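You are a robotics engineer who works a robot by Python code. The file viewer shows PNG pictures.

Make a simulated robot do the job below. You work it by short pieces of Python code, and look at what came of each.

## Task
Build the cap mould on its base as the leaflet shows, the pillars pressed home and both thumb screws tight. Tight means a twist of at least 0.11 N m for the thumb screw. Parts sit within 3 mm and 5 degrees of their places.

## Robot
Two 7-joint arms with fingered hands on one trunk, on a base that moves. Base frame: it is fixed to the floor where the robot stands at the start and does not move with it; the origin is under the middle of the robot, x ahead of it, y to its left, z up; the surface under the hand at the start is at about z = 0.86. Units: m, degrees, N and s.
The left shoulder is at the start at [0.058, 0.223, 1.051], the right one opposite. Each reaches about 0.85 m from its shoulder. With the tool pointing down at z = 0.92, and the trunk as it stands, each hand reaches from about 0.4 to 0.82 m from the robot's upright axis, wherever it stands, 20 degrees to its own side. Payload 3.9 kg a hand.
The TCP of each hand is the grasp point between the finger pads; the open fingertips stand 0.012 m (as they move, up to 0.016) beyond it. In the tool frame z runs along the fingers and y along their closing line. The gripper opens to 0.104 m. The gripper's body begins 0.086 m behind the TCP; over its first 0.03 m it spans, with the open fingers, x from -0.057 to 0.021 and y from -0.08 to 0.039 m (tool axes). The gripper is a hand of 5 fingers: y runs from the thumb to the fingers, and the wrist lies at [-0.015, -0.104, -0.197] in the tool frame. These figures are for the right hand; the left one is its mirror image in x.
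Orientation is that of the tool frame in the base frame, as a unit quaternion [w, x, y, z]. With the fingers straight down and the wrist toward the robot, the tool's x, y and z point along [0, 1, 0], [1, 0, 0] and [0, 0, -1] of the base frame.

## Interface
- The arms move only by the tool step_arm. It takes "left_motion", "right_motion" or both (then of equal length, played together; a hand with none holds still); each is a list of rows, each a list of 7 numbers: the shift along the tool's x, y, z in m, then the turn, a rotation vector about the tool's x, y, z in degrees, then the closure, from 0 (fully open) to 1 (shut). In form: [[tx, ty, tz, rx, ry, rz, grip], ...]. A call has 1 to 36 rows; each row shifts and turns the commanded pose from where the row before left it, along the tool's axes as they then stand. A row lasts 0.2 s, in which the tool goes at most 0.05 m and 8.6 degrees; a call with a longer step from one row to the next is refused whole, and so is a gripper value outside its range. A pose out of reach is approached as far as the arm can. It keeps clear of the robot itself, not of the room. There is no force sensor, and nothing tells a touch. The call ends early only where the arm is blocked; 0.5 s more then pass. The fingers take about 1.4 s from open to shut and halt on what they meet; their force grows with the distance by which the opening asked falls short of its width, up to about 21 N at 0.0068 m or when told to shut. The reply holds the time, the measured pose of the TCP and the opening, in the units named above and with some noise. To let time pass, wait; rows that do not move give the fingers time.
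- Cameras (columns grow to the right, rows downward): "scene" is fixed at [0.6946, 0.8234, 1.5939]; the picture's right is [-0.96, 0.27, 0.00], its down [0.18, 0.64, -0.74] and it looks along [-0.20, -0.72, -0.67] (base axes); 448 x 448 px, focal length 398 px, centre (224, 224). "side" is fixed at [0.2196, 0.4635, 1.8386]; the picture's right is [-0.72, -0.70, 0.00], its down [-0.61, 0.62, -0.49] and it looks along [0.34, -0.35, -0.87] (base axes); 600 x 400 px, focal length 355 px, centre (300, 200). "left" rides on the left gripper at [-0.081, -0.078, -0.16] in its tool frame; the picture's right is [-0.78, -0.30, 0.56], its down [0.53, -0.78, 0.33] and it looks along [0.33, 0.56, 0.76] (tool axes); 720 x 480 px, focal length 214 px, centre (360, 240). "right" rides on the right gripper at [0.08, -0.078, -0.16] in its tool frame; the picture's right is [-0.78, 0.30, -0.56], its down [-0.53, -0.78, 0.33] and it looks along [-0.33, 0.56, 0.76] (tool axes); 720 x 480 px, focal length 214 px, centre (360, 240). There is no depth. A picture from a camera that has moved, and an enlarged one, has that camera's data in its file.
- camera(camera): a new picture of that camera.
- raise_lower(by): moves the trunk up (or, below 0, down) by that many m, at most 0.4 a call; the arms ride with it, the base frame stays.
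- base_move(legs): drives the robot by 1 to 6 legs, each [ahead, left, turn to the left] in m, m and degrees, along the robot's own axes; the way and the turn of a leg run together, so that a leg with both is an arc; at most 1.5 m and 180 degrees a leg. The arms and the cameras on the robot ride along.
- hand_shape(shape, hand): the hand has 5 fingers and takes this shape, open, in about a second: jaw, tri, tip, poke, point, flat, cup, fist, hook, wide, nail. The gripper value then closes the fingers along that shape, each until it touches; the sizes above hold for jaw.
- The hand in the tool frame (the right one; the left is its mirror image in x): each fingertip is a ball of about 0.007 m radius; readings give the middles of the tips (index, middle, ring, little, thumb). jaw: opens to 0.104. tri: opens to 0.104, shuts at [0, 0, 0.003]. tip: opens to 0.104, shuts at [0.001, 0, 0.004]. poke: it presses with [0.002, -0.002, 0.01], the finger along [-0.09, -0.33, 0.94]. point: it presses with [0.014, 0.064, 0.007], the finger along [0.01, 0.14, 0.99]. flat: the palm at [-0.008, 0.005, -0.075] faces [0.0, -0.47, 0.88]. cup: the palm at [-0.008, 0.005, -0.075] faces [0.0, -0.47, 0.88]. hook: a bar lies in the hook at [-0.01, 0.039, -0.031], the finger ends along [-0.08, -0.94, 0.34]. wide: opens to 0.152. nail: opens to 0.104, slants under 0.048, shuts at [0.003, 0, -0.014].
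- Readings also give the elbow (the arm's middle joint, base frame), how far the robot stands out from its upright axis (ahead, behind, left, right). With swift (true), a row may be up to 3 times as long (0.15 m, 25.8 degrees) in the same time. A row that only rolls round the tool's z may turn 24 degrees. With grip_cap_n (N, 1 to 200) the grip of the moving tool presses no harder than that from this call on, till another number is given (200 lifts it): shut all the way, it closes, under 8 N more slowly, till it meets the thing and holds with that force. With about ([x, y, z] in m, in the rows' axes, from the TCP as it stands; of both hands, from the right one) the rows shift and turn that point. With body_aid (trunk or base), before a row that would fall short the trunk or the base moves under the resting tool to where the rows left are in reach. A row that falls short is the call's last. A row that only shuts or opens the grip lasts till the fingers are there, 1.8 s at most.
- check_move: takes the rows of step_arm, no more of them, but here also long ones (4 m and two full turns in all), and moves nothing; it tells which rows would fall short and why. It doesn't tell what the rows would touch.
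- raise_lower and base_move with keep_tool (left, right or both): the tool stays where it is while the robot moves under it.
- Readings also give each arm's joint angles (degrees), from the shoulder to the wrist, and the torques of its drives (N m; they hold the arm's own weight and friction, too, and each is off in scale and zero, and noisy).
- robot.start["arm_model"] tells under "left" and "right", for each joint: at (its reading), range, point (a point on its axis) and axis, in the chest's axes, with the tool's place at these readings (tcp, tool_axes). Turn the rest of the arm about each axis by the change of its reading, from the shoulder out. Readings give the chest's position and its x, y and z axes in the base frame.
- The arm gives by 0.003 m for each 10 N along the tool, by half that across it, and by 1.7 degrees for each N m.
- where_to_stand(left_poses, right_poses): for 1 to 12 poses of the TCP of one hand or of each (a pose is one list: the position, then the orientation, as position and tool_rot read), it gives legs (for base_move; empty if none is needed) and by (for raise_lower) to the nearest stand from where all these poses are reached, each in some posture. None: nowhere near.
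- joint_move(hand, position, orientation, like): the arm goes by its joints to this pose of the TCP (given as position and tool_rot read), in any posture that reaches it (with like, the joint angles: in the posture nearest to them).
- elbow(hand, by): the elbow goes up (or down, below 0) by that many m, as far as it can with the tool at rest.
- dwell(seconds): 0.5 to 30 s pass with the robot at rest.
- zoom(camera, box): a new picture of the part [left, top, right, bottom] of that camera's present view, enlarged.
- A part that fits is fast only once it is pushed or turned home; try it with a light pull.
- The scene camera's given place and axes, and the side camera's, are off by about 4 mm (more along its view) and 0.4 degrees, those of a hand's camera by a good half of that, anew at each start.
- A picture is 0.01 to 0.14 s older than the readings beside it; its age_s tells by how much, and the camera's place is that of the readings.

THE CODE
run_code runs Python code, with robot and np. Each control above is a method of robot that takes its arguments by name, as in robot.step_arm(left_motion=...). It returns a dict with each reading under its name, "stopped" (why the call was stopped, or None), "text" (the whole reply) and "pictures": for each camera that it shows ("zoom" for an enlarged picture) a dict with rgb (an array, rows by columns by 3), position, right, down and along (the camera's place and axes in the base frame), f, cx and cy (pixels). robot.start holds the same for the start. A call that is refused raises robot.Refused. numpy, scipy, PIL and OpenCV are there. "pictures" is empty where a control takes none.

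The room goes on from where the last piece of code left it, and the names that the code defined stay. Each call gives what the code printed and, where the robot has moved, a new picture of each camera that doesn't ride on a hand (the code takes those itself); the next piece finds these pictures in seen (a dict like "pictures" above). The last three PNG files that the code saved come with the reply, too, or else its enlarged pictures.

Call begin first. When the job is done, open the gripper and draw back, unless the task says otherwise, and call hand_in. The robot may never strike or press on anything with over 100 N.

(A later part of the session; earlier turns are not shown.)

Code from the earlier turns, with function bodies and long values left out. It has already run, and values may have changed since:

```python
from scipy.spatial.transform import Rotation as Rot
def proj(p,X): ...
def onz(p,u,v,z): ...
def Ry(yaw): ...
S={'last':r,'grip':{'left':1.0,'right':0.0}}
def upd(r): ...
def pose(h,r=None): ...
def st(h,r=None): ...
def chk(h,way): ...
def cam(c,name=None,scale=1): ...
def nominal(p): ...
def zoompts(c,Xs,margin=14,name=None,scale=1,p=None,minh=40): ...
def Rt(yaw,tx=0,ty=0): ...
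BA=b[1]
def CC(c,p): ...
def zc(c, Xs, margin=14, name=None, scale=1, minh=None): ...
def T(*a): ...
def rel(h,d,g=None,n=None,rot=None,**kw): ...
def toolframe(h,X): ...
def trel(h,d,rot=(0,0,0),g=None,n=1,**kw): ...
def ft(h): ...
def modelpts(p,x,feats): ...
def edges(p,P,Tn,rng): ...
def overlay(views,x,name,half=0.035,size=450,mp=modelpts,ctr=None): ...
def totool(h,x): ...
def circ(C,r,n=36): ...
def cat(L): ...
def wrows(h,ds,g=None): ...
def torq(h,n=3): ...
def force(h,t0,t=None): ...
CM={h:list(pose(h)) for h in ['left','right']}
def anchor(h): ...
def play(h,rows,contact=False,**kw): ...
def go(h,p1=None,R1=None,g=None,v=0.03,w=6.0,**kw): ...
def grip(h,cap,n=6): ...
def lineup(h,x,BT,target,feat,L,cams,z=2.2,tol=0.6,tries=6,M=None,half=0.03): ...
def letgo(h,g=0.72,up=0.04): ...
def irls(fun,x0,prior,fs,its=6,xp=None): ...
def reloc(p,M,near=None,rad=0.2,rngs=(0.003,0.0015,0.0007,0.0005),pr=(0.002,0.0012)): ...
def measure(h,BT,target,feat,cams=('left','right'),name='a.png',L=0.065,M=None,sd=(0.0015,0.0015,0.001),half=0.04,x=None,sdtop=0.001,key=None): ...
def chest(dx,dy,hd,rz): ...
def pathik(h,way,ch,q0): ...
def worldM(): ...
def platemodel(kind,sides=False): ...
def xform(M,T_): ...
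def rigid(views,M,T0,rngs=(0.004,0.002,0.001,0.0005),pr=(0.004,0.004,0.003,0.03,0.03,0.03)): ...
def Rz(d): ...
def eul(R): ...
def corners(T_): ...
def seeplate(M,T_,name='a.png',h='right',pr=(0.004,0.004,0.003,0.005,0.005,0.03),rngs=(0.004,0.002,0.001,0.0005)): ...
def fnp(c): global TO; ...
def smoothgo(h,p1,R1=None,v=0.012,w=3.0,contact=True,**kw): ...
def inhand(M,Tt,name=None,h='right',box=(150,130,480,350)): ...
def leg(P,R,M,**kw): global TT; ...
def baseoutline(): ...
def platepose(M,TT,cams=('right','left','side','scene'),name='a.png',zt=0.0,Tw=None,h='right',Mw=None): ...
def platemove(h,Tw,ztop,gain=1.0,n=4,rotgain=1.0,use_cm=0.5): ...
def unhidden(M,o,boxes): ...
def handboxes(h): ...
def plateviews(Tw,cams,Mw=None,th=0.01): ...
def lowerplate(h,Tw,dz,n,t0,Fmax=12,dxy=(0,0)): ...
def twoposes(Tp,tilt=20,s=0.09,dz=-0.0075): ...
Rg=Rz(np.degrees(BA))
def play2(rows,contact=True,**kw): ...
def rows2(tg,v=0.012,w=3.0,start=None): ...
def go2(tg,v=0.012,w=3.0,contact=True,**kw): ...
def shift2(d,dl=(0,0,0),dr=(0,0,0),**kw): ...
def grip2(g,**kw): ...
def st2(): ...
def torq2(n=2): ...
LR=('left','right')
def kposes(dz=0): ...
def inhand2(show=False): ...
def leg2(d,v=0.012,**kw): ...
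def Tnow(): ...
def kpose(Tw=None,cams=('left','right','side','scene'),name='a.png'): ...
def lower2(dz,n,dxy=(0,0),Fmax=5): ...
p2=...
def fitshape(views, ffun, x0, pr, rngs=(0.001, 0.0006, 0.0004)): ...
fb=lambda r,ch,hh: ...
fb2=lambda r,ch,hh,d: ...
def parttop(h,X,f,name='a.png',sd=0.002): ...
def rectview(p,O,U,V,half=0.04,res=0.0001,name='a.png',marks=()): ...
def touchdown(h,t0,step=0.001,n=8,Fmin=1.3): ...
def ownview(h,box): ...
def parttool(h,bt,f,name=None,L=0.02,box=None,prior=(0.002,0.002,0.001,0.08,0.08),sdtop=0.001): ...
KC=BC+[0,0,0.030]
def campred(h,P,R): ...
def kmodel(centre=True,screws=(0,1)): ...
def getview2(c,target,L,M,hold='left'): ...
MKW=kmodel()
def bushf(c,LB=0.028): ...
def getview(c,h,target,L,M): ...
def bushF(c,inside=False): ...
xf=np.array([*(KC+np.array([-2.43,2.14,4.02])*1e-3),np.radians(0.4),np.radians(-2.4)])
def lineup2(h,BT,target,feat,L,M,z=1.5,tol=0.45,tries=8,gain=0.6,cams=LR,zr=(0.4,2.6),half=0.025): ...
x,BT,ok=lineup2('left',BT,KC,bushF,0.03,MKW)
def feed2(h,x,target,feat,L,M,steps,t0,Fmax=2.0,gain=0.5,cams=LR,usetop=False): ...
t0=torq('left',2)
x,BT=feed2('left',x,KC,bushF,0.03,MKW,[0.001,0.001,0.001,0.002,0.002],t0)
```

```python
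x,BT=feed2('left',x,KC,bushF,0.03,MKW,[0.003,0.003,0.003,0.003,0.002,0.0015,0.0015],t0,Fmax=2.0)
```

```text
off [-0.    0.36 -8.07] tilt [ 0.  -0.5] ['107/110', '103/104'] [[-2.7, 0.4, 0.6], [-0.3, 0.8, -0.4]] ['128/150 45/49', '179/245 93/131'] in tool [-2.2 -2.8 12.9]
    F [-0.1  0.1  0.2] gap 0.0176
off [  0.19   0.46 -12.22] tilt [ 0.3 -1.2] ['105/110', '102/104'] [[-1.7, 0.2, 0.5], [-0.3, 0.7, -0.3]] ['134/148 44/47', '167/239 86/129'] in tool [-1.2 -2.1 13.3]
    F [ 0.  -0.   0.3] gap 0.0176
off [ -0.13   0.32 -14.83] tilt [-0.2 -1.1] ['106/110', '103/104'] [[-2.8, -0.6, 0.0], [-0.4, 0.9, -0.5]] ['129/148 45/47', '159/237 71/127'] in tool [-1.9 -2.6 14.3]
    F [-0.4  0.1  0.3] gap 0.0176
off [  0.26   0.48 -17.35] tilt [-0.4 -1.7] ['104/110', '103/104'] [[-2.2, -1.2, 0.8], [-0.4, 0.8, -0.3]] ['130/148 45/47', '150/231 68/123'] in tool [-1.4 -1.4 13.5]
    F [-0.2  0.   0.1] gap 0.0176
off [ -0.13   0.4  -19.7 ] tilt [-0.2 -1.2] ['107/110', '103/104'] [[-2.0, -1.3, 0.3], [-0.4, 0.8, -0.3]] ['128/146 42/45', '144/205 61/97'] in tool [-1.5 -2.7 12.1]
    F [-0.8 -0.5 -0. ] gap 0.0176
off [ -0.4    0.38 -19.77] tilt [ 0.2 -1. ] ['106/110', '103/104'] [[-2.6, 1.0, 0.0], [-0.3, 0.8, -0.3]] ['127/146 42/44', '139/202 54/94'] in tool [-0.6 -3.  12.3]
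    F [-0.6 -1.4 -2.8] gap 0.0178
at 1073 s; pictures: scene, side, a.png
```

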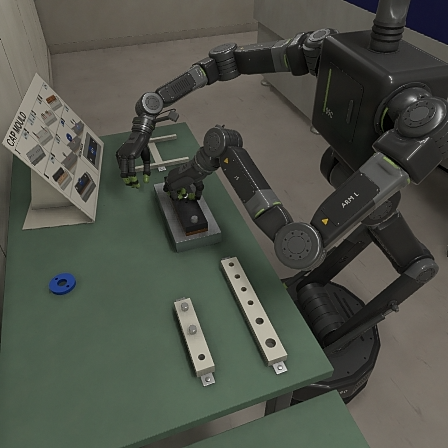

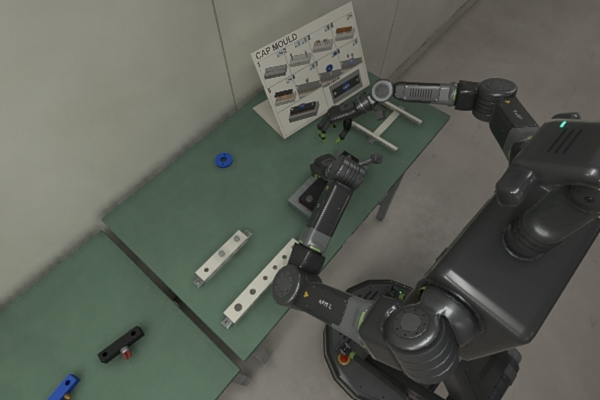

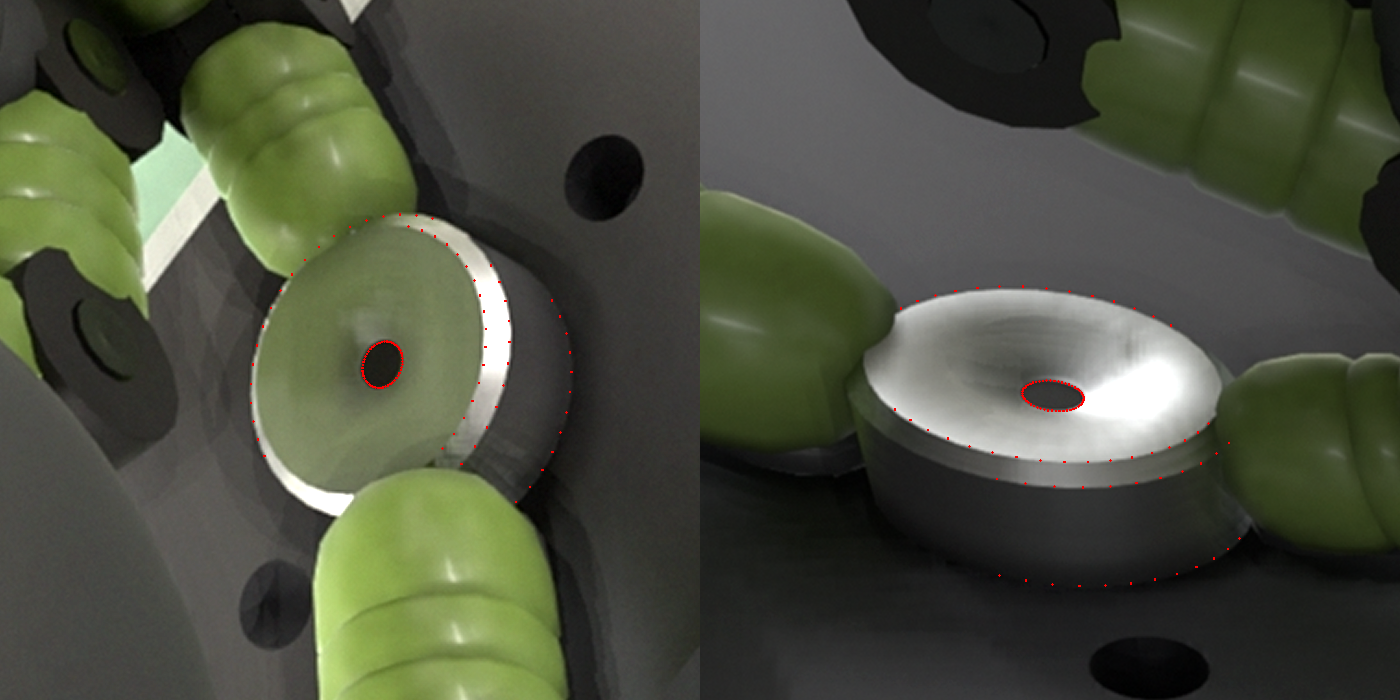

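```python
rel('left',[0,0,0.0012],n=1,contact=True);letgo('left',g=0.68,up=0.045)
x,BT=measure('left',None,KC,lambda c:bushF(c,True),cams=LR,sd=(0.0005,0.0005,0.001),sdtop=0.0005,L=0.03,half=0.025,M=MKW,name='c.png',x=np.array([*(KC-[0,0,0.02]),0,0]))
go('left',[0.70,0.12,0.98],-15,v=0.025);go('left',[0.83,0.19,0.93],-15,v=0.02);st('left')
XR=onz(p2,180/1.5,282/1.5,0.869);print(XR)
pl=zc('left',[XR+[a,b,0] for a in(-0.035,0.035) for b in(-0.035,0.035)],margin=3,name='a.png',scale=1.5)
p2=zc('scene',[XR+[a,b,0] for a in(-0.03,0.03) for b in(-0.03,0.03)],margin=3,name='b.png',scale=1.5)
```

```text
off [ -0.14   0.22 -19.79] tilt [ 0.2 -0.8] ['105/110', '99/104'] [[-1.3, 0.1, 0.2], [-0.2, 0.7, -0.4]] ['149/193 48/92', '249/346 100/145'] in tool [ 0.1 -2.2 58. ]
left p [0.8307 0.1909 0.9328] yaw -14.8 z [ 0.009  0.002 -1.   ] gap 0.0334 q [69.3, 11.6, -46.5, 40.8, 44.1, -58.9, 4.3] t 1080.7
[0.8974 0.136  0.869 ]
at 1081 s; pictures: scene, side, c.png, a.png, b.png
```

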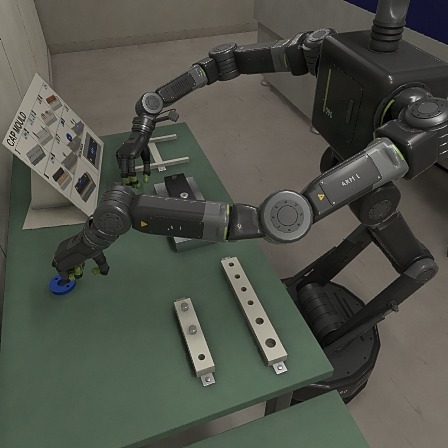

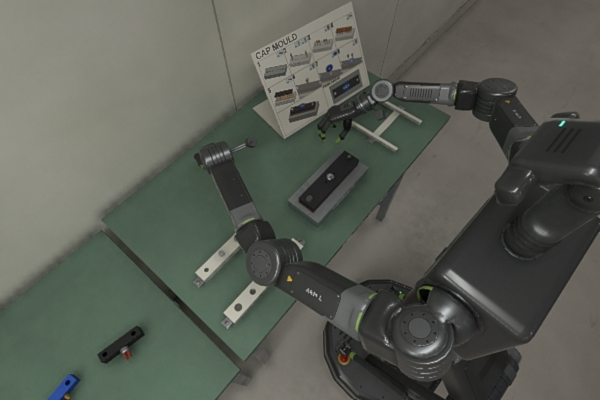

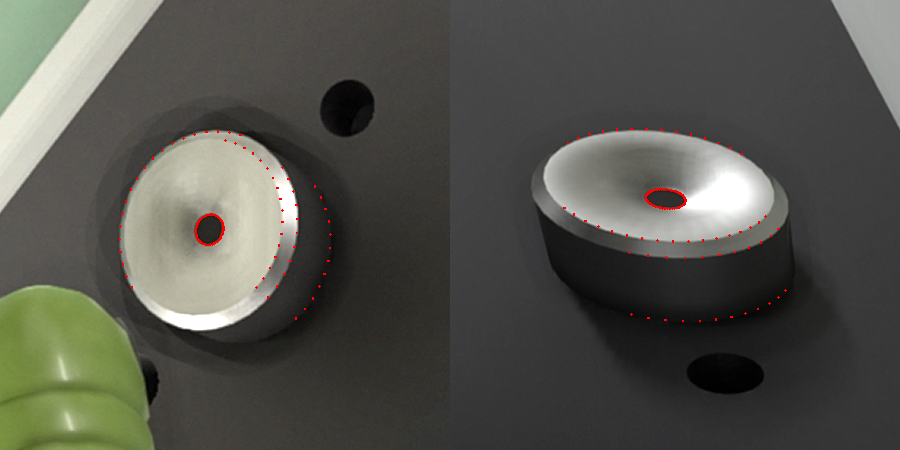

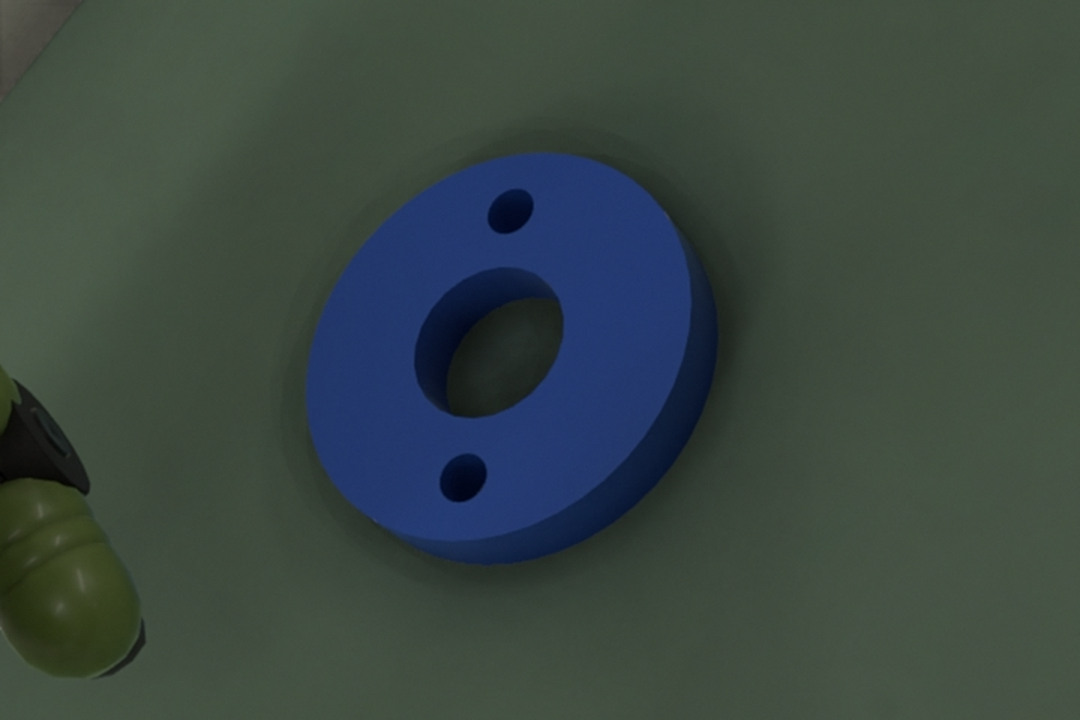

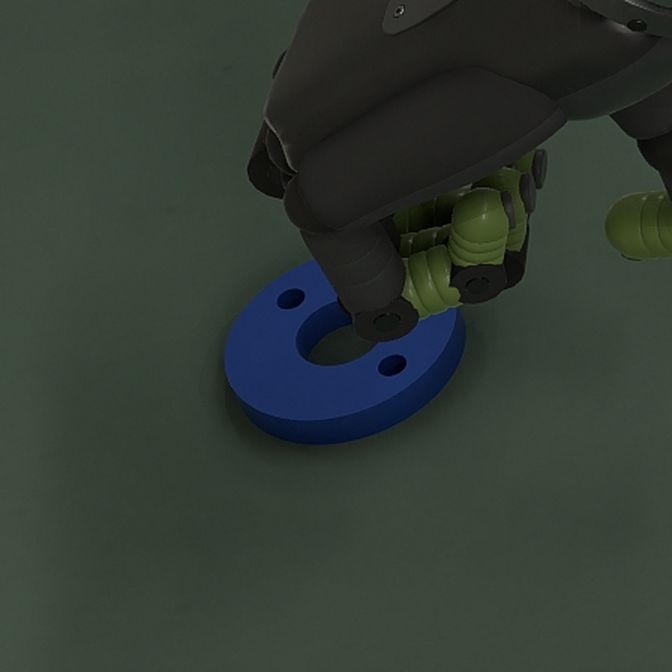

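```python
p3=zc('side',[XR+[a,b,0] for a in(-0.03,0.03) for b in(-0.03,0.03)],margin=3)
print(T((p2,290,298,1.5),(pl,511,211,1.5)),T((p2,392,365,1.5),(pl,463,478,1.5)))
def ringM(p,C,R,ro=0.029,ri=0.0113,th=0.01,rs=0.0034,d=0.02,lower=True):
    L=[circ(np.zeros(3),ro,72),circ(np.zeros(3),ri,36),circ(np.array([0,d,0]),rs,20),circ(np.array([0,-d,0]),rs,20)]
    P,Tn=xform(cat(L),(C,R))
    if lower:
        a=R[:,2];x=np.array([*C,a[0]/a[2],a[1]/a[2]]);P2,T2=modelpts(p,x,[('arc',-th,ro,-60,60),('arc',-th,ri,135,225)]);P=np.vstack([P,P2]);Tn=np.vstack([Tn,T2])
    return P,Tn
def fitany(views,mp,x0,pr,rngs=(0.002,0.001,0.0006,0.0004)):
    x=np.array(x0,float);x0=x.copy()
    for rng in rngs:
        E=[edges(p,*mp(p,x,None),rng) for p in views]
        def res(x,c=True):
            r=[(((proj(p,mp(p,x,None)[0])-e)*n).sum(1)*mpp*1e3)[ok] for p,(e,n,ok,mpp) in zip(views,E)]
            return np.concatenate(r) if c else r
        x,_=irls(res,x,pr,max(0.12,rng*300),xp=x0)
    return x,['%d/%d'%((np.abs(r)<0.25).sum(),len(r)) for r in res(x,False)]
a=T((p2,290,298,1.5),(pl,511,211,1.5))[0];b=T((p2,392,365,1.5),(pl,463,478,1.5))[0];print(np.linalg.norm(a-b));ang=np.degrees(np.arctan2(-(b-a)[0],(b-a)[1]));print(ang)
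mp=lambda p,x,f:ringM(p,x[:3],Rz(x[3]),x[4],x[5],x[6],x[7])
for vs in([pl],[p2],[p3]):
    x,q=fitany(vs,mp,[*((a+b)/2),ang,0.029,0.0113,0.009,0.0034],[0.003]*3+[3,0.002,0.001,0.002,0.0005],rngs=(0.003,0.002,0.001,0.0006,0.0004));print(x,q)
    if vs[0] is pl:xr=x
overlay([(pl,None)],xr,'a.png',0.04,600,mp=mp)
```

```text
(array([0.9101, 0.1222, 0.8708]), array([0.1, 0.1])) (array([0.8843, 0.1528, 0.8708]), array([0.17, 0.17]))
0.039943977825373456
40.18409678812274
[ 0.8985  0.1376  0.8691 39.9802  0.0289  0.0112  0.01    0.0035] ['176/177']
[ 0.897   0.1376  0.8705 40.2884  0.029   0.0113  0.0099  0.0034] ['148/162']
[ 0.8979  0.1372  0.8715 41.0082  0.0302  0.011   0.0071  0.0032] ['23/125']
at 1081 s; pictures: a.png
```

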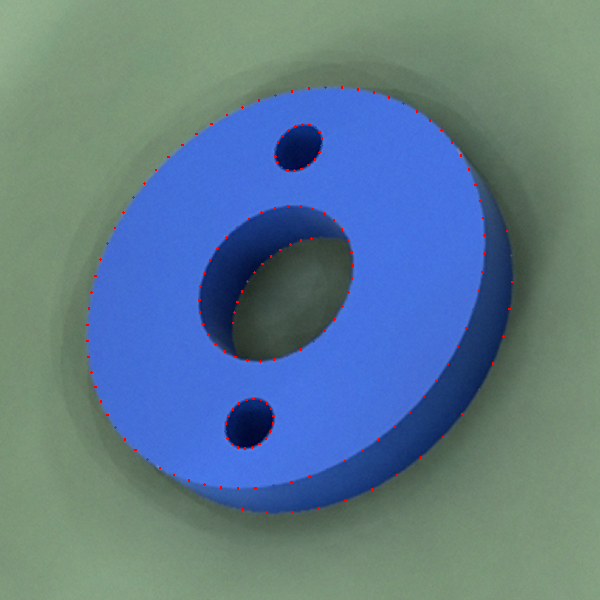

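```python
XR=np.array([0.8975,0.1376,0.8706])
q0=np.array(S['last']['left_joint angles'])
for st_ in [(0.116,0.04,0,0.15),(0.146,0.04,0,0.15),(0.116,0.04,0,0.05),(0.116,0.04,0,0.0)]:
    ch=chest(*st_);print(st_)
    for o in pathik('left',[(XR+[0,0,0.003],16),(XR+[0,0,0.08],16),(KC+[0,0,0.04],-20),(KC+[0,0,0.01],-20)],ch,q0):print('  ',o)
chk('left',[(XR+[0,0,0.05],16),(XR+[0,0,0.003],16)]);print(S['last']['trunk travel left (down, up)'])
```

```text
(0.116, 0.04, 0, 0.15)
   (array([ 77., -11., -58.,   1.,  29., -43.,  40.]), np.float64(0.0575), np.float64(-1.2))
   (array([ 84., -12., -58.,   1.,  33., -50.,  38.]), np.float64(0.0455), np.float64(-1.2))
   (array([134., -36.,  14., -89.,  35.,  -1., -15.]), np.float64(0.0), np.float64(-90.7))
   (array([128., -35.,  13., -88.,  39.,   4., -20.]), np.float64(0.0), np.float64(-89.6))
(0.146, 0.04, 0, 0.15)
   (array([ 76., -10., -56.,   5.,  27., -47.,  43.]), np.float64(0.03), np.float64(3.4))
   (array([ 83., -10., -55.,   5.,  31., -53.,  39.]), np.float64(0.0183), np.float64(3.4))
   (array([138., -36.,  19., -95.,  41.,   3., -20.]), np.float64(0.0), np.float64(-96.5))
   (array([125., -22.,  30., -93.,  64.,  21., -59.]), np.float64(0.0), np.float64(-95.3))
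(0.116, 0.04, 0, 0.05)
   (array([ 89.,  -7., -52.,  15.,  27., -61.,  40.]), np.float64(0.0163), np.float64(12.7))
   (array([ 96.,  -7., -52.,  15.,  30., -67.,  37.]), np.float64(0.0164), np.float64(12.7))
   (array([  82.,    9.,  -64.,  109.,   46., -102.,   62.]), np.float64(0.0), np.float64(13.1))
   (array([ 86.,  13., -74., 109.,  49., -94.,  68.]), np.float64(0.0), np.float64(21.4))
(0.116, 0.04, 0, 0.0)
   (array([ 98.,  -9., -49.,  10.,  28., -64.,  37.]), np.float64(0.0032), np.float64(8.3))
   (array([105.,  -9., -49.,  11.,  30., -70.,  34.]), np.float64(0.0101), np.float64(8.9))
   (array([  94.,    9.,  -63.,  109.,   56., -104.,   66.]), np.float64(0.0), np.float64(10.6))
   (array([100.,  13., -75., 110.,  60., -94.,  72.]), np.float64(0.0), np.float64(21.2))
left hand would fall short: row 1, 2, 3 (row 1: the arm is stretched; short by 0.007 m and 2.0 degrees; the last pose is in reach with the trunk moved by -0.2 m; with body_aid the robot looks for a place from which the rows are in reach)
left fingertips at the last pose, as now bent (base frame): [[0.921, 0.142, 0.885], [0.891, 0.145, 0.918], [0.883, 0.16, 0.926], [0.879, 0.17, 0.933], [0.874, 0.129, 0.886]]
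[-0.329, 0.062]
at 1081 s; pictures: scene, side
```

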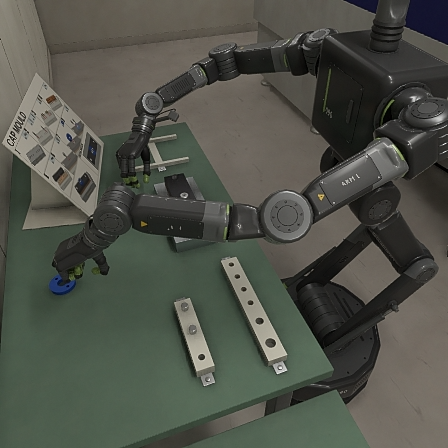

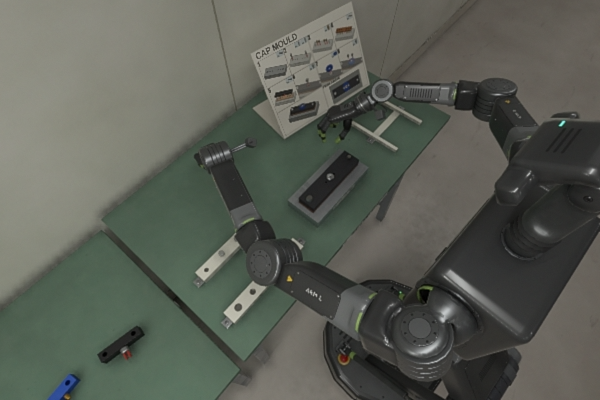

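```python
qr=np.array(S['last']['right_joint angles']);qk=np.array([54,8,-60,104,25,-95,48.])
for st_ in [(0.14,0.04,-15,0.05),(0.14,0.0,-15,0.05),(0.14,-0.04,-15,0.05),(0.14,0.0,-20,0.10),(0.14,-0.05,-25,0.10),(0.14,-0.05,-30,0.15)]:
    ch=chest(*st_);print(st_)
    for o in pathik('left',[(XR+[0,0,0.003],16),(XR+[0,0,0.08],16)],ch,q0):print('  ',o)
    for o in pathik('left',[(KC+[0,0,0.04],-20),(KC+[0,0,0.01],-20)],ch,qk):print('  ',o)
    for o in pathik('right',[(np.array([0.675,-0.15,0.915]),Rt(45,20,0))],ch,qr):print('  R',o)
```

```text
(0.14, 0.04, -15, 0.05)
   (array([ 74.,  24., -46.,  59.,  25., -82.,  50.]), np.float64(0.0), np.float64(32.9))
   (array([ 82.,  25., -47.,  59.,  28., -89.,  48.]), np.float64(0.0), np.float64(26.4))
   (array([  87.,   28.,  -68.,  125.,   54., -105.,   79.]), np.float64(0.0), np.float64(9.6))
   (array([ 93.,  31., -81., 126.,  55., -96.,  85.]), np.float64(0.0), np.float64(18.2))
  R (array([ 86.,  36., -79.,  82., 111., -48., -21.]), np.float64(0.0), np.float64(53.4))
(0.14, 0.0, -15, 0.05)
   (array([ 72.,  29., -44.,  62.,  27., -81.,  48.]), np.float64(0.0), np.float64(33.5))
   (array([ 80.,  29., -45.,  62.,  30., -88.,  46.]), np.float64(0.0), np.float64(26.8))
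   (array([  85.,   35.,  -65.,  130.,   56., -105.,   77.]), np.float64(0.0), np.float64(10.0))
   (array([ 91.,  38., -78., 131.,  55., -96.,  82.]), np.float64(0.0), np.float64(12.8))
  R (array([ 87.,  33., -82.,  84., 107., -45., -14.]), np.float64(0.0), np.float64(55.8))
(0.14, -0.04, -15, 0.05)
   (array([ 70.,  34., -42.,  64.,  29., -80.,  45.]), np.float64(0.0), np.float64(34.7))
   (array([ 79.,  34., -43.,  64.,  32., -87.,  43.]), np.float64(0.0), np.float64(27.8))
   (array([  81.,   42.,  -60.,  135.,   57., -105.,   73.]), np.float64(0.0), np.float64(9.2))
   (array([ 86.,  46., -72., 136.,  55., -96.,  78.]), np.float64(0.0), np.float64(8.3))
  R (array([ 89.,  29., -84.,  86., 103., -42.,  -8.]), np.float64(0.0), np.float64(51.8))
(0.14, 0.0, -20, 0.1)
   (array([ 63.,  34., -42.,  61.,  25., -76.,  50.]), np.float64(0.0), np.float64(39.3))
   (array([ 70.,  35., -43.,  64.,  29., -84.,  48.]), np.float64(0.0), np.float64(31.1))
   (array([  66.,   39.,  -59.,  133.,   43., -106.,   73.]), np.float64(0.0), np.float64(9.2))
   (array([ 70.,  43., -70., 132.,  42., -98.,  78.]), np.float64(0.0), np.float64(11.6))
  R (array([ 79.,  22., -82.,  72., 110., -44., -26.]), np.float64(0.0), np.float64(45.3))
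(0.14, -0.05, -25, 0.1)
   (array([ 55.,  47., -36.,  69.,  30., -75.,  49.]), np.float64(0.0), np.float64(39.9))
   (array([ 63.,  49., -37.,  72.,  34., -84.,  47.]), np.float64(0.0), np.float64(31.5))
   (array([  55.,   54.,  -46.,  142.,   47., -104.,   71.]), np.float64(0.0), np.float64(2.1))
   (array([ 57.,  58., -56., 142.,  42., -97.,  74.]), np.float64(0.0), np.float64(2.4))
  R (array([ 80.,  10., -84.,  67., 108., -43., -23.]), np.float64(0.0), np.float64(33.1))
(0.14, -0.05, -30, 0.15)
   (array([ 44.,  51., -35.,  66.,  30., -68.,  52.]), np.float64(0.0), np.float64(47.4))
   (array([ 50.,  54., -34.,  72.,  34., -77.,  50.]), np.float64(0.0), np.float64(38.1))
   (array([ 34.,  59., -40., 142.,  35., -98.,  69.]), np.float64(0.0), np.float64(2.2))
   (array([ 33.,  60., -46., 140.,  30., -92.,  72.]), np.float64(0.0), np.float64(3.9))
  R (array([ 72.,  -2., -82.,  49., 112., -46., -40.]), np.float64(0.0), np.float64(21.1))
at 1081 s; pictures: none, as the robot has not moved
```

```python
go('left',[0.78,0.20,0.98],-5,v=0.02);go('left',[0.64,0.27,1.0],15,v=0.025)
go('right',[0.67,-0.17,0.98],35,v=0.015);go('right',[0.58,-0.26,1.0],10,v=0.025)
upd(robot.hand_shape(shape='tri',hand='left'));S['grip']['left']=0;trel('left',[0,0,0],g=0.32)
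upd(robot.base_move(legs=[[0.022,0,0],[0,0,-15]]));print(S['last']['robot x, y, heading'])
upd(robot.raise_lower(by=-0.09,keep_tool='both'));anchor('left');anchor('right');st2();print(S['last']['left_elbow'],S['last']['right_elbow'])
chk('left',[(XR+[0,0,0.08],16),(XR+[0,0,0.003],16)]);
```

```text
[0.1404, 0.0378, -15.2]
left [0.7042 0.1276 0.9998] lag [0. 0. 0.] [0. 0. 0.] gap 0.0703 q [67, 38, -37, 111, 40, -112, 54]
right [ 0.5086 -0.369   0.9993] lag [0. 0. 0.] [0. 0. 0.] gap 0.0306 q [106, 74, -88, 119, 77, -70, 38]
chest [0.1355, 0.0397, 1.1247] t 1093.3
[0.5163, 0.3695, 1.0131] [0.1367, -0.5093, 1.1443]
every row is in reach
left fingertips at the last pose, as now bent (base frame): [[0.939, 0.142, 0.869], [0.935, 0.158, 0.869], [0.883, 0.16, 0.928], [0.879, 0.17, 0.935], [0.856, 0.126, 0.87]]
at 1093 s; pictures: scene, side
```

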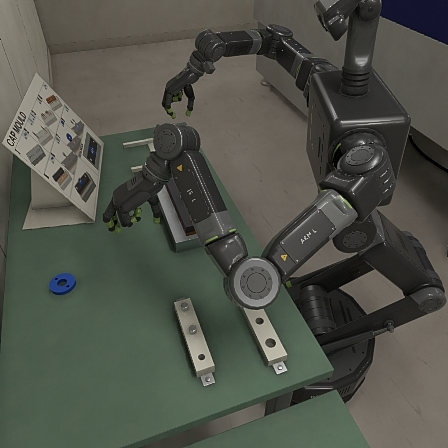

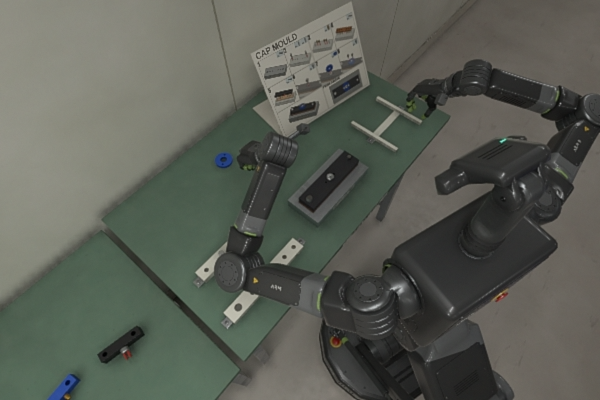

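```python
upd(robot.elbow(hand='left',by=0.05));anchor('left');print(S['last']['left_elbow'])
go('left',XR+[0,0,0.06],16,v=0.02);st('left');print(S['last']['left_elbow'])
mpr=lambda p,x,f:ringM(p,x[:3],Rot.from_rotvec(np.radians([x[4],x[5],0])).as_matrix()@Rz(x[3]),0.029,0.01125,0.01,0.0035)
def seering(xr,h='left',name='a.png',pr=(0.003,0.003,0.003,3,0.3,0.3),rngs=(0.004,0.002,0.001,0.0006,0.0004)):
    v=ownview(h,[300,215,450,315] if toolframe(h,xr[:3])[2]<0.025 else [300,200,480,320])
    x,q=fitany([v],mpr,xr,pr,rngs)
    if name:overlay([(v,None)],x,name,0.045,600,mp=mpr)
    print('ring',x.round(4),q,'tool',(toolframe(h,x[:3])*1e3).round(1));return x
xr=seering(np.array([*XR,40.1,0,0]))
wantR=np.array([0.0,-0.001,0.006])
go('left',xr[:3]-Ry(16)@wantR+[0,0,0.008],16,v=0.008);xr=seering(xr)
for i in range(4):
    e=toolframe('left',xr[:3])-wantR
    if np.linalg.norm(e[:2])<0.0008 and abs(e[2])<0.001:break
    d=pose('left')[1]@e*0.75;n=max(1,int(np.ceil(np.linalg.norm(d)/0.002)));play('left',wrows('left',[d/n]*n),contact=True);xr=seering(xr)
t0=torq('left',2);touchdown('left',t0);xr=seering(xr);ft('left');print(S['last']['left_elbow'],pose('left')[1][:,2])
```

```text
[0.5121, 0.4023, 1.061]
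left p [0.897  0.1378 0.93  ] yaw 16.0 z [-0.004 -0.005 -1.   ] gap 0.0703 q [81.6, 26.4, -58.2, 56.5, 35.8, -81.7, 53.1] t 1096.9
[0.5516, 0.2987, 1.0656]
ring [ 0.8975  0.1389  0.8689 40.4196 -0.0408  0.1146] ['175/177'] tool [ 1.2  1.1 61.1]
ring [ 0.8983  0.1381  0.8693 40.4352 -0.0775  0.2641] ['175/176'] tool [-0.3  0.2 13.2]
ring [ 0.8981  0.1393  0.8694 40.4439 -0.1123  0.3817] ['168/172'] tool [-0.2 -0.6  8.1]
ring [ 0.8981  0.1394  0.8694 40.4281 -0.1397  0.4549] ['162/165'] tool [-0.4 -1.8  6.5]
ring [ 0.8981  0.1396  0.8688 40.5199 -0.1476  0.4978] ['167/170'] tool [-0.1 -0.6  6.5]
[0.8981 0.1391 0.8756] lag [-1.   0.6  1.1] [-0.1 -0.   0.1]
[0.8985 0.139  0.874 ] lag [-0.6  0.5  0.5] [-0.2 -0.1  0.2]
[0.8976 0.1384 0.8723] lag [-1.5 -0.1 -0.2] [-0.3 -0.2  0.3]
[0.8976 0.1385 0.8723] lag [-1.5 -0.   0.8] [-0.1 -0.2  0.1]
[0.8976 0.1385 0.8722] lag [-1.5 -0.   1.7] [-0.2  0.3 -1.9]
ring [ 0.8972  0.1389  0.8694 40.5282 -0.1309  0.5132] ['161/165'] tool [ 0.5 -0.3  2.8]
gap 0.0704 [[-8.2, 42.2, 3.8], [9.3, 42.3, 4.2], [-0.1, -42.9, 3.1]] t 1110.0
[0.5433, 0.2946, 1.0341] [ 0.0044 -0.0008 -1.    ]
at 1110 s; pictures: scene, side, a.png
```

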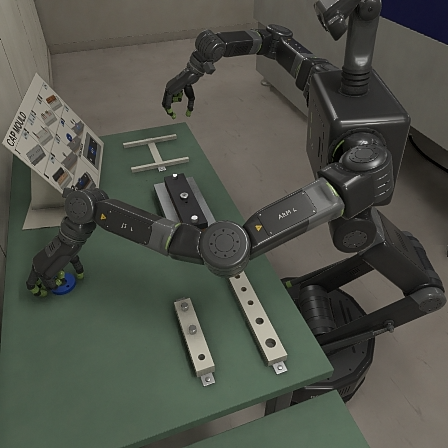

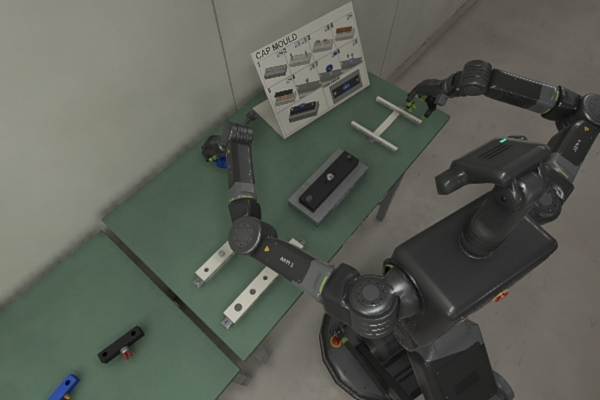

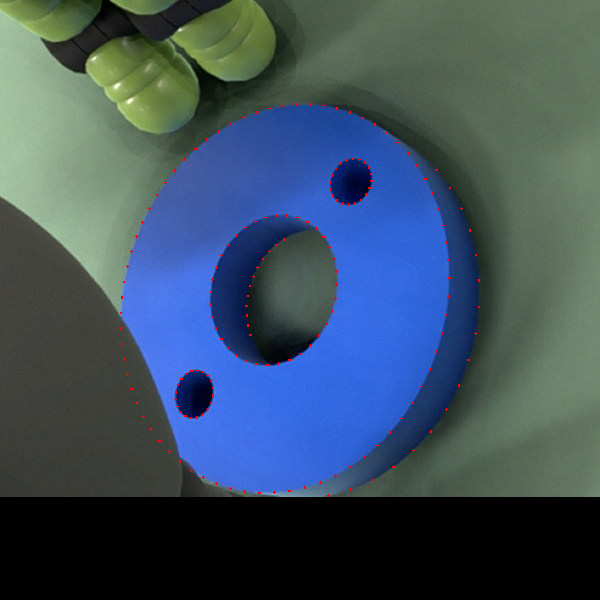

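```python
trel('left',[0,0,0],g=0.40,contact=True,grip_cap_n=6)
grip('left',6);xr=seering(xr);print(force('left',t0).round(1))
def ringtool(xr,h='left'):
    p,R=pose(h);return R.T@(xr[:3]-p),R.T@Rot.from_rotvec(np.radians([xr[4],xr[5],0])).as_matrix()@Rz(xr[3])
def ringworld(TR,h='left'):
    p,R=pose(h);Q=R@TR[1];yaw=np.degrees(np.arctan2(-Q[0,1],Q[1,1]));rv=np.degrees(Rot.from_matrix(Q@Rz(-yaw)).as_rotvec())
    return np.array([*(p+R@TR[0]),yaw,rv[0],rv[1]])
TR=ringtool(xr)
smoothgo('left',CM['left'][0]+[0,0,0.006],v=0.003)
for i in range(3):
    xr=seering(ringworld(TR),pr=(0.003,0.003,0.003,3,3,3),rngs=(0.002,0.001,0.0006,0.0004));TR=ringtool(xr);ft('left');print(force('left',t0).round(1));upd(robot.dwell(seconds=5))
ps=zc('scene',[XR+[a,b,0] for a in(-0.045,0.045) for b in(-0.04,0.04)],margin=3,name='b.png',scale=1.7)
```

```text
gaps [0.0528, 0.0522, 0.0522]
gap 0.0522 [[-9.0, 34.1, 3.9], [9.2, 33.3, 3.4], [0.4, -34.4, 3.1]] t 1113.9
ring [ 0.9003  0.1399  0.87   40.2714 -0.0823  0.539 ] ['151/160'] tool [-0.1  2.3  2.3]
[ 0.1 -0.3 -2.9]
ring [ 0.899   0.1394  0.8738 40.0811  0.8326  1.074 ] ['149/160'] tool [-0.1  2.3  2.4]
gap 0.0521 [[-9.0, 34.1, 3.9], [9.2, 33.3, 3.4], [0.4, -34.4, 3.1]] t 1115.0
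[-0.3  0.   1. ]
ring [ 0.8989  0.1393  0.874  40.7263 -0.7824  0.2883] ['150/159'] tool [-0.1  2.1  2.1]
gap 0.052 [[-9.0, 34.1, 3.9], [9.2, 33.3, 3.4], [0.4, -34.4, 3.1]] t 1120.0
[-0.  -0.1  0.6]
ring [ 0.8989  0.1393  0.8737 40.2363 -1.7287  0.5745] ['154/161'] tool [-0.1  2.2  2.3]
gap 0.052 [[-8.0, 34.6, 4.2], [8.0, 32.9, 3.6], [0.4, -34.4, 3.1]] t 1125.0
[-0.1 -0.2  0.7]
at 1130 s; pictures: scene, side, a.png, b.png
```

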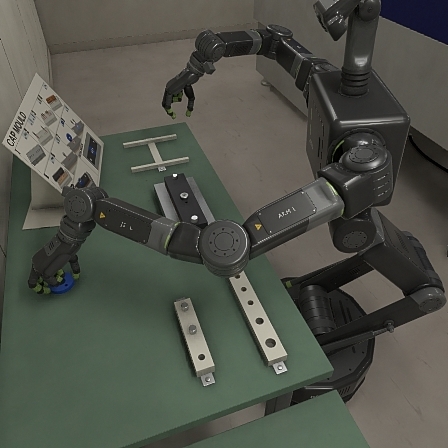

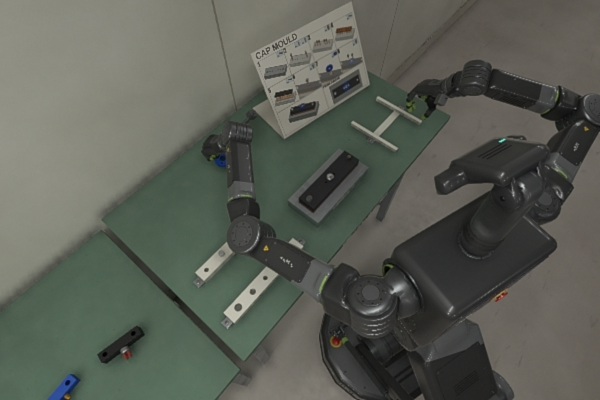

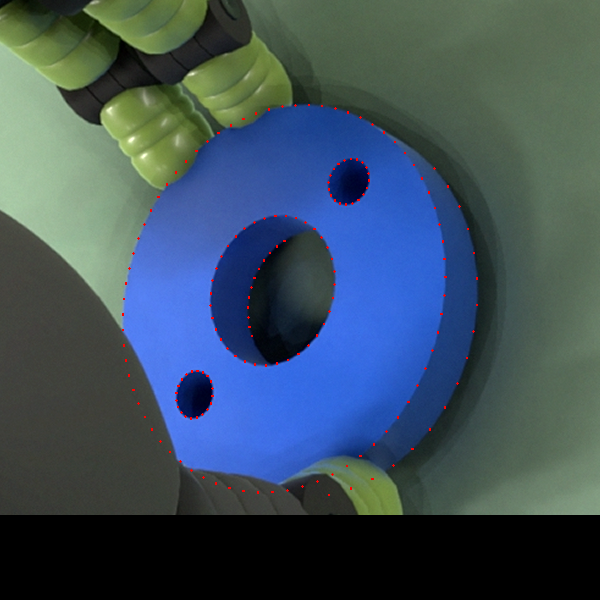

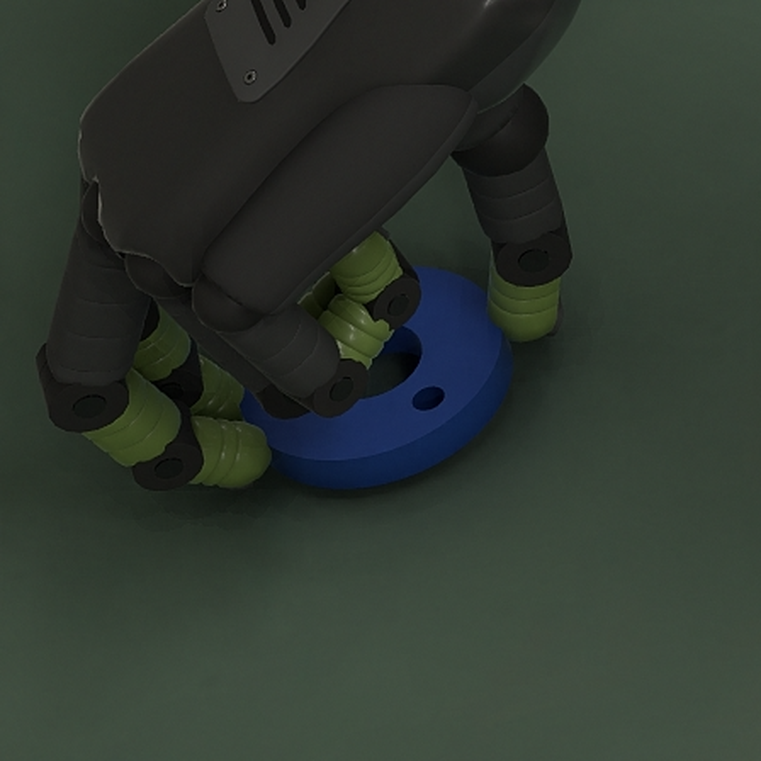

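```python
def ringcheck(name='a.png'):
    global TR,xr
    xr=seering(ringworld(TR),name=name,pr=(0.003,0.003,0.003,3,3,3),rngs=(0.002,0.001,0.0006,0.0004));TR=ringtool(xr);ft('left')
    print('   axis in tool',TR[1][:,2].round(3));return TR[0][2]<0.0035 and abs(TR[1][2,2])>0.996
ok=ringcheck()
if ok:smoothgo('left',CM['left'][0]+[-0.07,-0.01,0.003],Ry(6),v=0.012);ok=ringcheck();print(S['last']['left_elbow'])
if ok:smoothgo('left',CM['left'][0]+[-0.08,-0.01,0.0],Ry(-4),v=0.012);ok=ringcheck();print(S['last']['left_elbow'])
st('left');print(ok)
```

```text
ring [ 0.8989  0.1389  0.8734 40.378   0.5214  0.8327] ['150/158'] tool [-0.5  2.1  2.6]
gap 0.0517 [[-8.5, 33.5, 4.1], [8.0, 32.9, 3.6], [0.4, -34.4, 3.1]] t 1130.0
   axis in tool [-0.016  0.011 -1.   ]
ring [ 0.8309  0.1295  0.8762 30.5923  1.0207  0.9705] ['150/158'] tool [-0.5  2.1  2.7]
gap 0.0517 [[-8.5, 33.5, 4.1], [8.0, 32.9, 3.6], [0.4, -34.4, 3.1]] t 1132.2
   axis in tool [-0.018  0.011 -1.   ]
[0.5232, 0.3551, 1.0217]
ring [ 0.7502  0.1186  0.8761 20.4965  1.1386  0.5303] ['148/157'] tool [-0.5  2.1  2.7]
gap 0.0516 [[-8.5, 33.5, 4.1], [8.0, 32.9, 3.6], [0.4, -34.4, 3.1]] t 1134.8
   axis in tool [-0.019  0.011 -1.   ]
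[0.5013, 0.4024, 1.0099]
left p [0.7481 0.1193 0.8788] yaw -4.1 z [ 0.  0. -1.] gap 0.0516 q [66.0, 44.6, -58.5, 101.7, 40.2, -84.0, 58.1] t 1134.8
True
at 1135 s; pictures: scene, side, a.png
```

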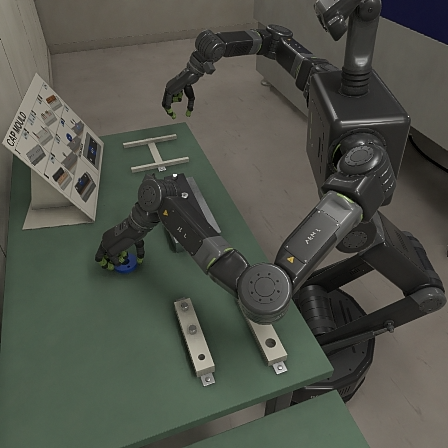

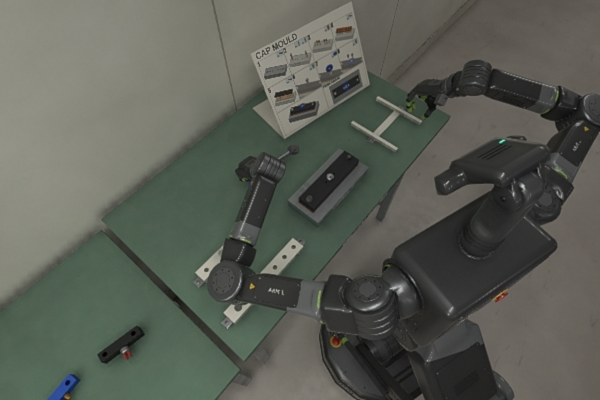

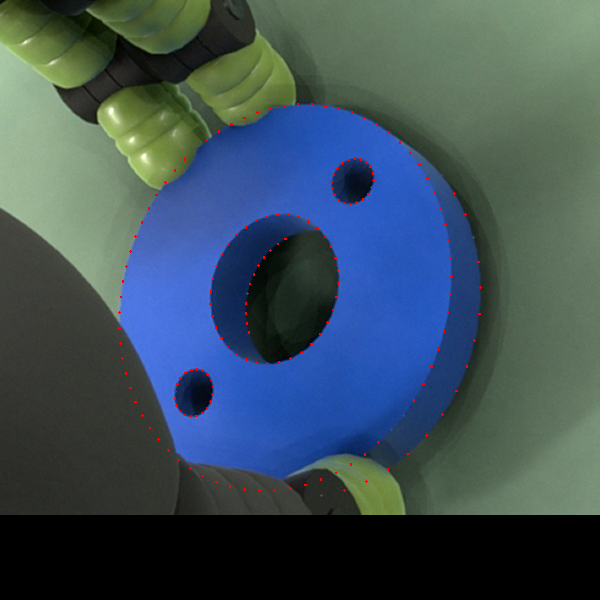

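```python
chk('left',[([0.70,0.08,0.955],-10),(KC+[0,0,0.03],-20.5),(KC+[0,0,0.012],-20.5)])
go('right',[0.66,-0.22,0.98],40,v=0.03);go('right',[0.675,-0.16,0.915],Rt(45,20,0),v=0.02);st('right');print(S['last']['right_elbow'])
ok=ringcheck()
if ok and TR[0][2]<0.0031:
    smoothgo('left',[0.69,0.05,0.957],Ry(-12),v=0.02);ok=ringcheck()
    R1=Rg@TR[1].T;P1=KC+[0,0,0.027]-R1@TR[0]
    if ok:smoothgo('left',P1,R1,v=0.02);ok=ringcheck()
st2();print(ok,xr[:3]-KC)
```

```text
every row is in reach
left fingertips at the last pose, as now bent (base frame): [[0.599, -0.048, 0.934], [0.604, -0.031, 0.934], [0.575, -0.003, 1.004], [0.578, 0.009, 1.008], [0.538, -0.016, 0.935]]
right p [ 0.674  -0.1613  0.9155] yaw 43.0 z [-0.002  0.338 -0.941] gap 0.0306 q [81.9, 35.9, -77.5, 79.2, 111.0, -49.2, -24.6] t 1139.2
[0.3324, -0.4253, 1.0647]
ring [ 0.752   0.1189  0.8773 21.166   0.4893  0.57  ] ['148/158'] tool [-0.6  2.   2.5]
gap 0.0517 [[-8.5, 33.5, 4.1], [8.0, 32.9, 3.6], [-1.1, -33.7, 3.2]] t 1139.2
   axis in tool [-0.009  0.009 -1.   ]
ring [ 0.6916  0.051   0.9536 12.522   1.1544  0.3055] ['153/161'] tool [0.1 2.1 2.8]
gap 0.0517 [[-8.5, 33.5, 4.1], [8.7, 33.6, 3.9], [0.2, -33.4, 2.5]] t 1141.3
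   axis in tool [-0.016  0.009 -1.   ]
ring [ 0.5697 -0.0266  0.9535  4.4015  0.9512  0.113 ] ['151/157'] tool [-0.2  2.4  2.4]
gap 0.0518 [[-8.5, 33.5, 4.1], [8.7, 33.6, 3.9], [-0.6, -32.4, 2.7]] t 1143.9
   axis in tool [-0.025  0.015 -1.   ]
left [ 0.5675 -0.0256  0.9559] lag [0.2 0.4 0.3] [ 0.3 -0.  -0. ] gap 0.0518 q [81, 28, -69, 125, 49, -104, 78]
right [ 0.6747 -0.1615  0.9154] lag [-0.1 -1.2  0.3] [ 0.2 -0.  -0.1] gap 0.0306 q [82, 36, -77, 79, 111, -49, -25]
chest [0.1367, 0.041, 1.1239] t 1143.9
True [0.0004 0.0001 0.0277]
at 1144 s; pictures: scene, side, a.png
```

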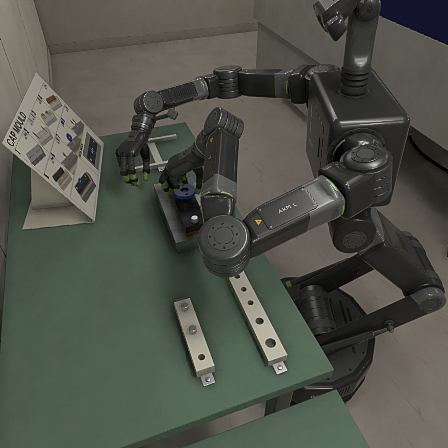

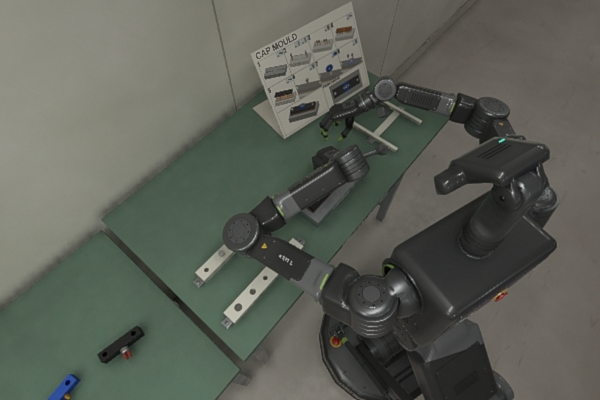

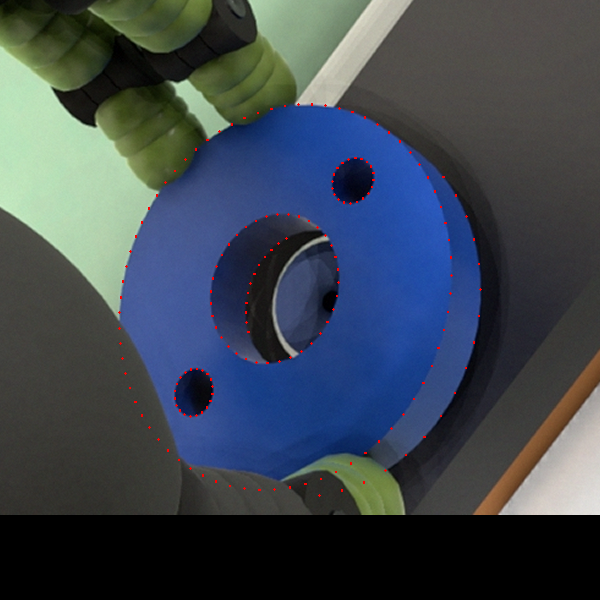

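```python
MKR=cat([kmodel(False),baseoutline()])
def ringmeas(xr,name='a.png',held=True,M=None):
    S['boxes']=[((xr[:3],Rg),[-0.027,-0.027,-0.011],[0.027,0.027,0.001]),((KC,Rg),[-0.028,-0.114,-0.03],[0.028,0.114,-0.001])]
    vv=[]
    for c in LR:
        p=CC(c,cam(c))
        w=CC(c,zoompts(c,[KC+np.array(d) for d in[[0.06,0.13,0],[-0.06,0.13,0],[0.06,-0.13,0],[-0.06,-0.13,0]]],0,None,1,p,60))
        Mv=unhidden(M or MKR,w['position'],[handboxes(h)[0] for h in LR]+S['boxes'])
        w=reloc(w,Mv,KC,rngs=(0.004,0.002,0.001,0.0006),pr=(0.003,0.002))
        v=dict(zoompts(c,[KC+np.array([a,b,z]) for a in(-0.035,0.035) for b in(-0.04,0.04) for z in(0,xr[2]-KC[2])],4,None,1,p,40));v.update(nominal(w))
        v=reloc(v,Mv,KC,rngs=(0.0006,0.0004),pr=(0.0004,0.0004));v['shift']=v['shift']+w['shift'];v['q']=w['q']+' '+v['q'];v['Mv']=Mv;vv.append(v)
    S['boxes']=[]
    x0=xr.copy()
    if held:x0=ringworld(TR);x0[:3]+=vv[0]['shift']
    x,q=fitany(vv,mpr,x0,(0.003,0.003,0.003,3,3,3),(0.002,0.001,0.0006,0.0004))
    print('ring off',((x[:3]-KC)*1e3).round(2),'yaw',round(x[3]-np.degrees(BA),2),'tilt',x[4:].round(1),q,[((v['shift']*1e3).round(1).tolist(),v['q']) for v in vv])
    if name:overlay([(v,None) for v in vv],x,name,0.045,700,mp=lambda p,x,f:cat([mpr(p,x,f),p['Mv']]),ctr=(KC+x[:3])/2)
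    return x
xw=ringmeas(xr)
```

```text
ring off [-2.21  0.38 27.76] yaw 0.37 tilt [ 0.7 -0.4] ['147/156', '166/171'] [([-1.9, -0.2, -0.3], '268/297 82/86'), ([0.6, 0.9, 0.2], '346/453 104/172')]
at 1144 s; pictures: a.png
```

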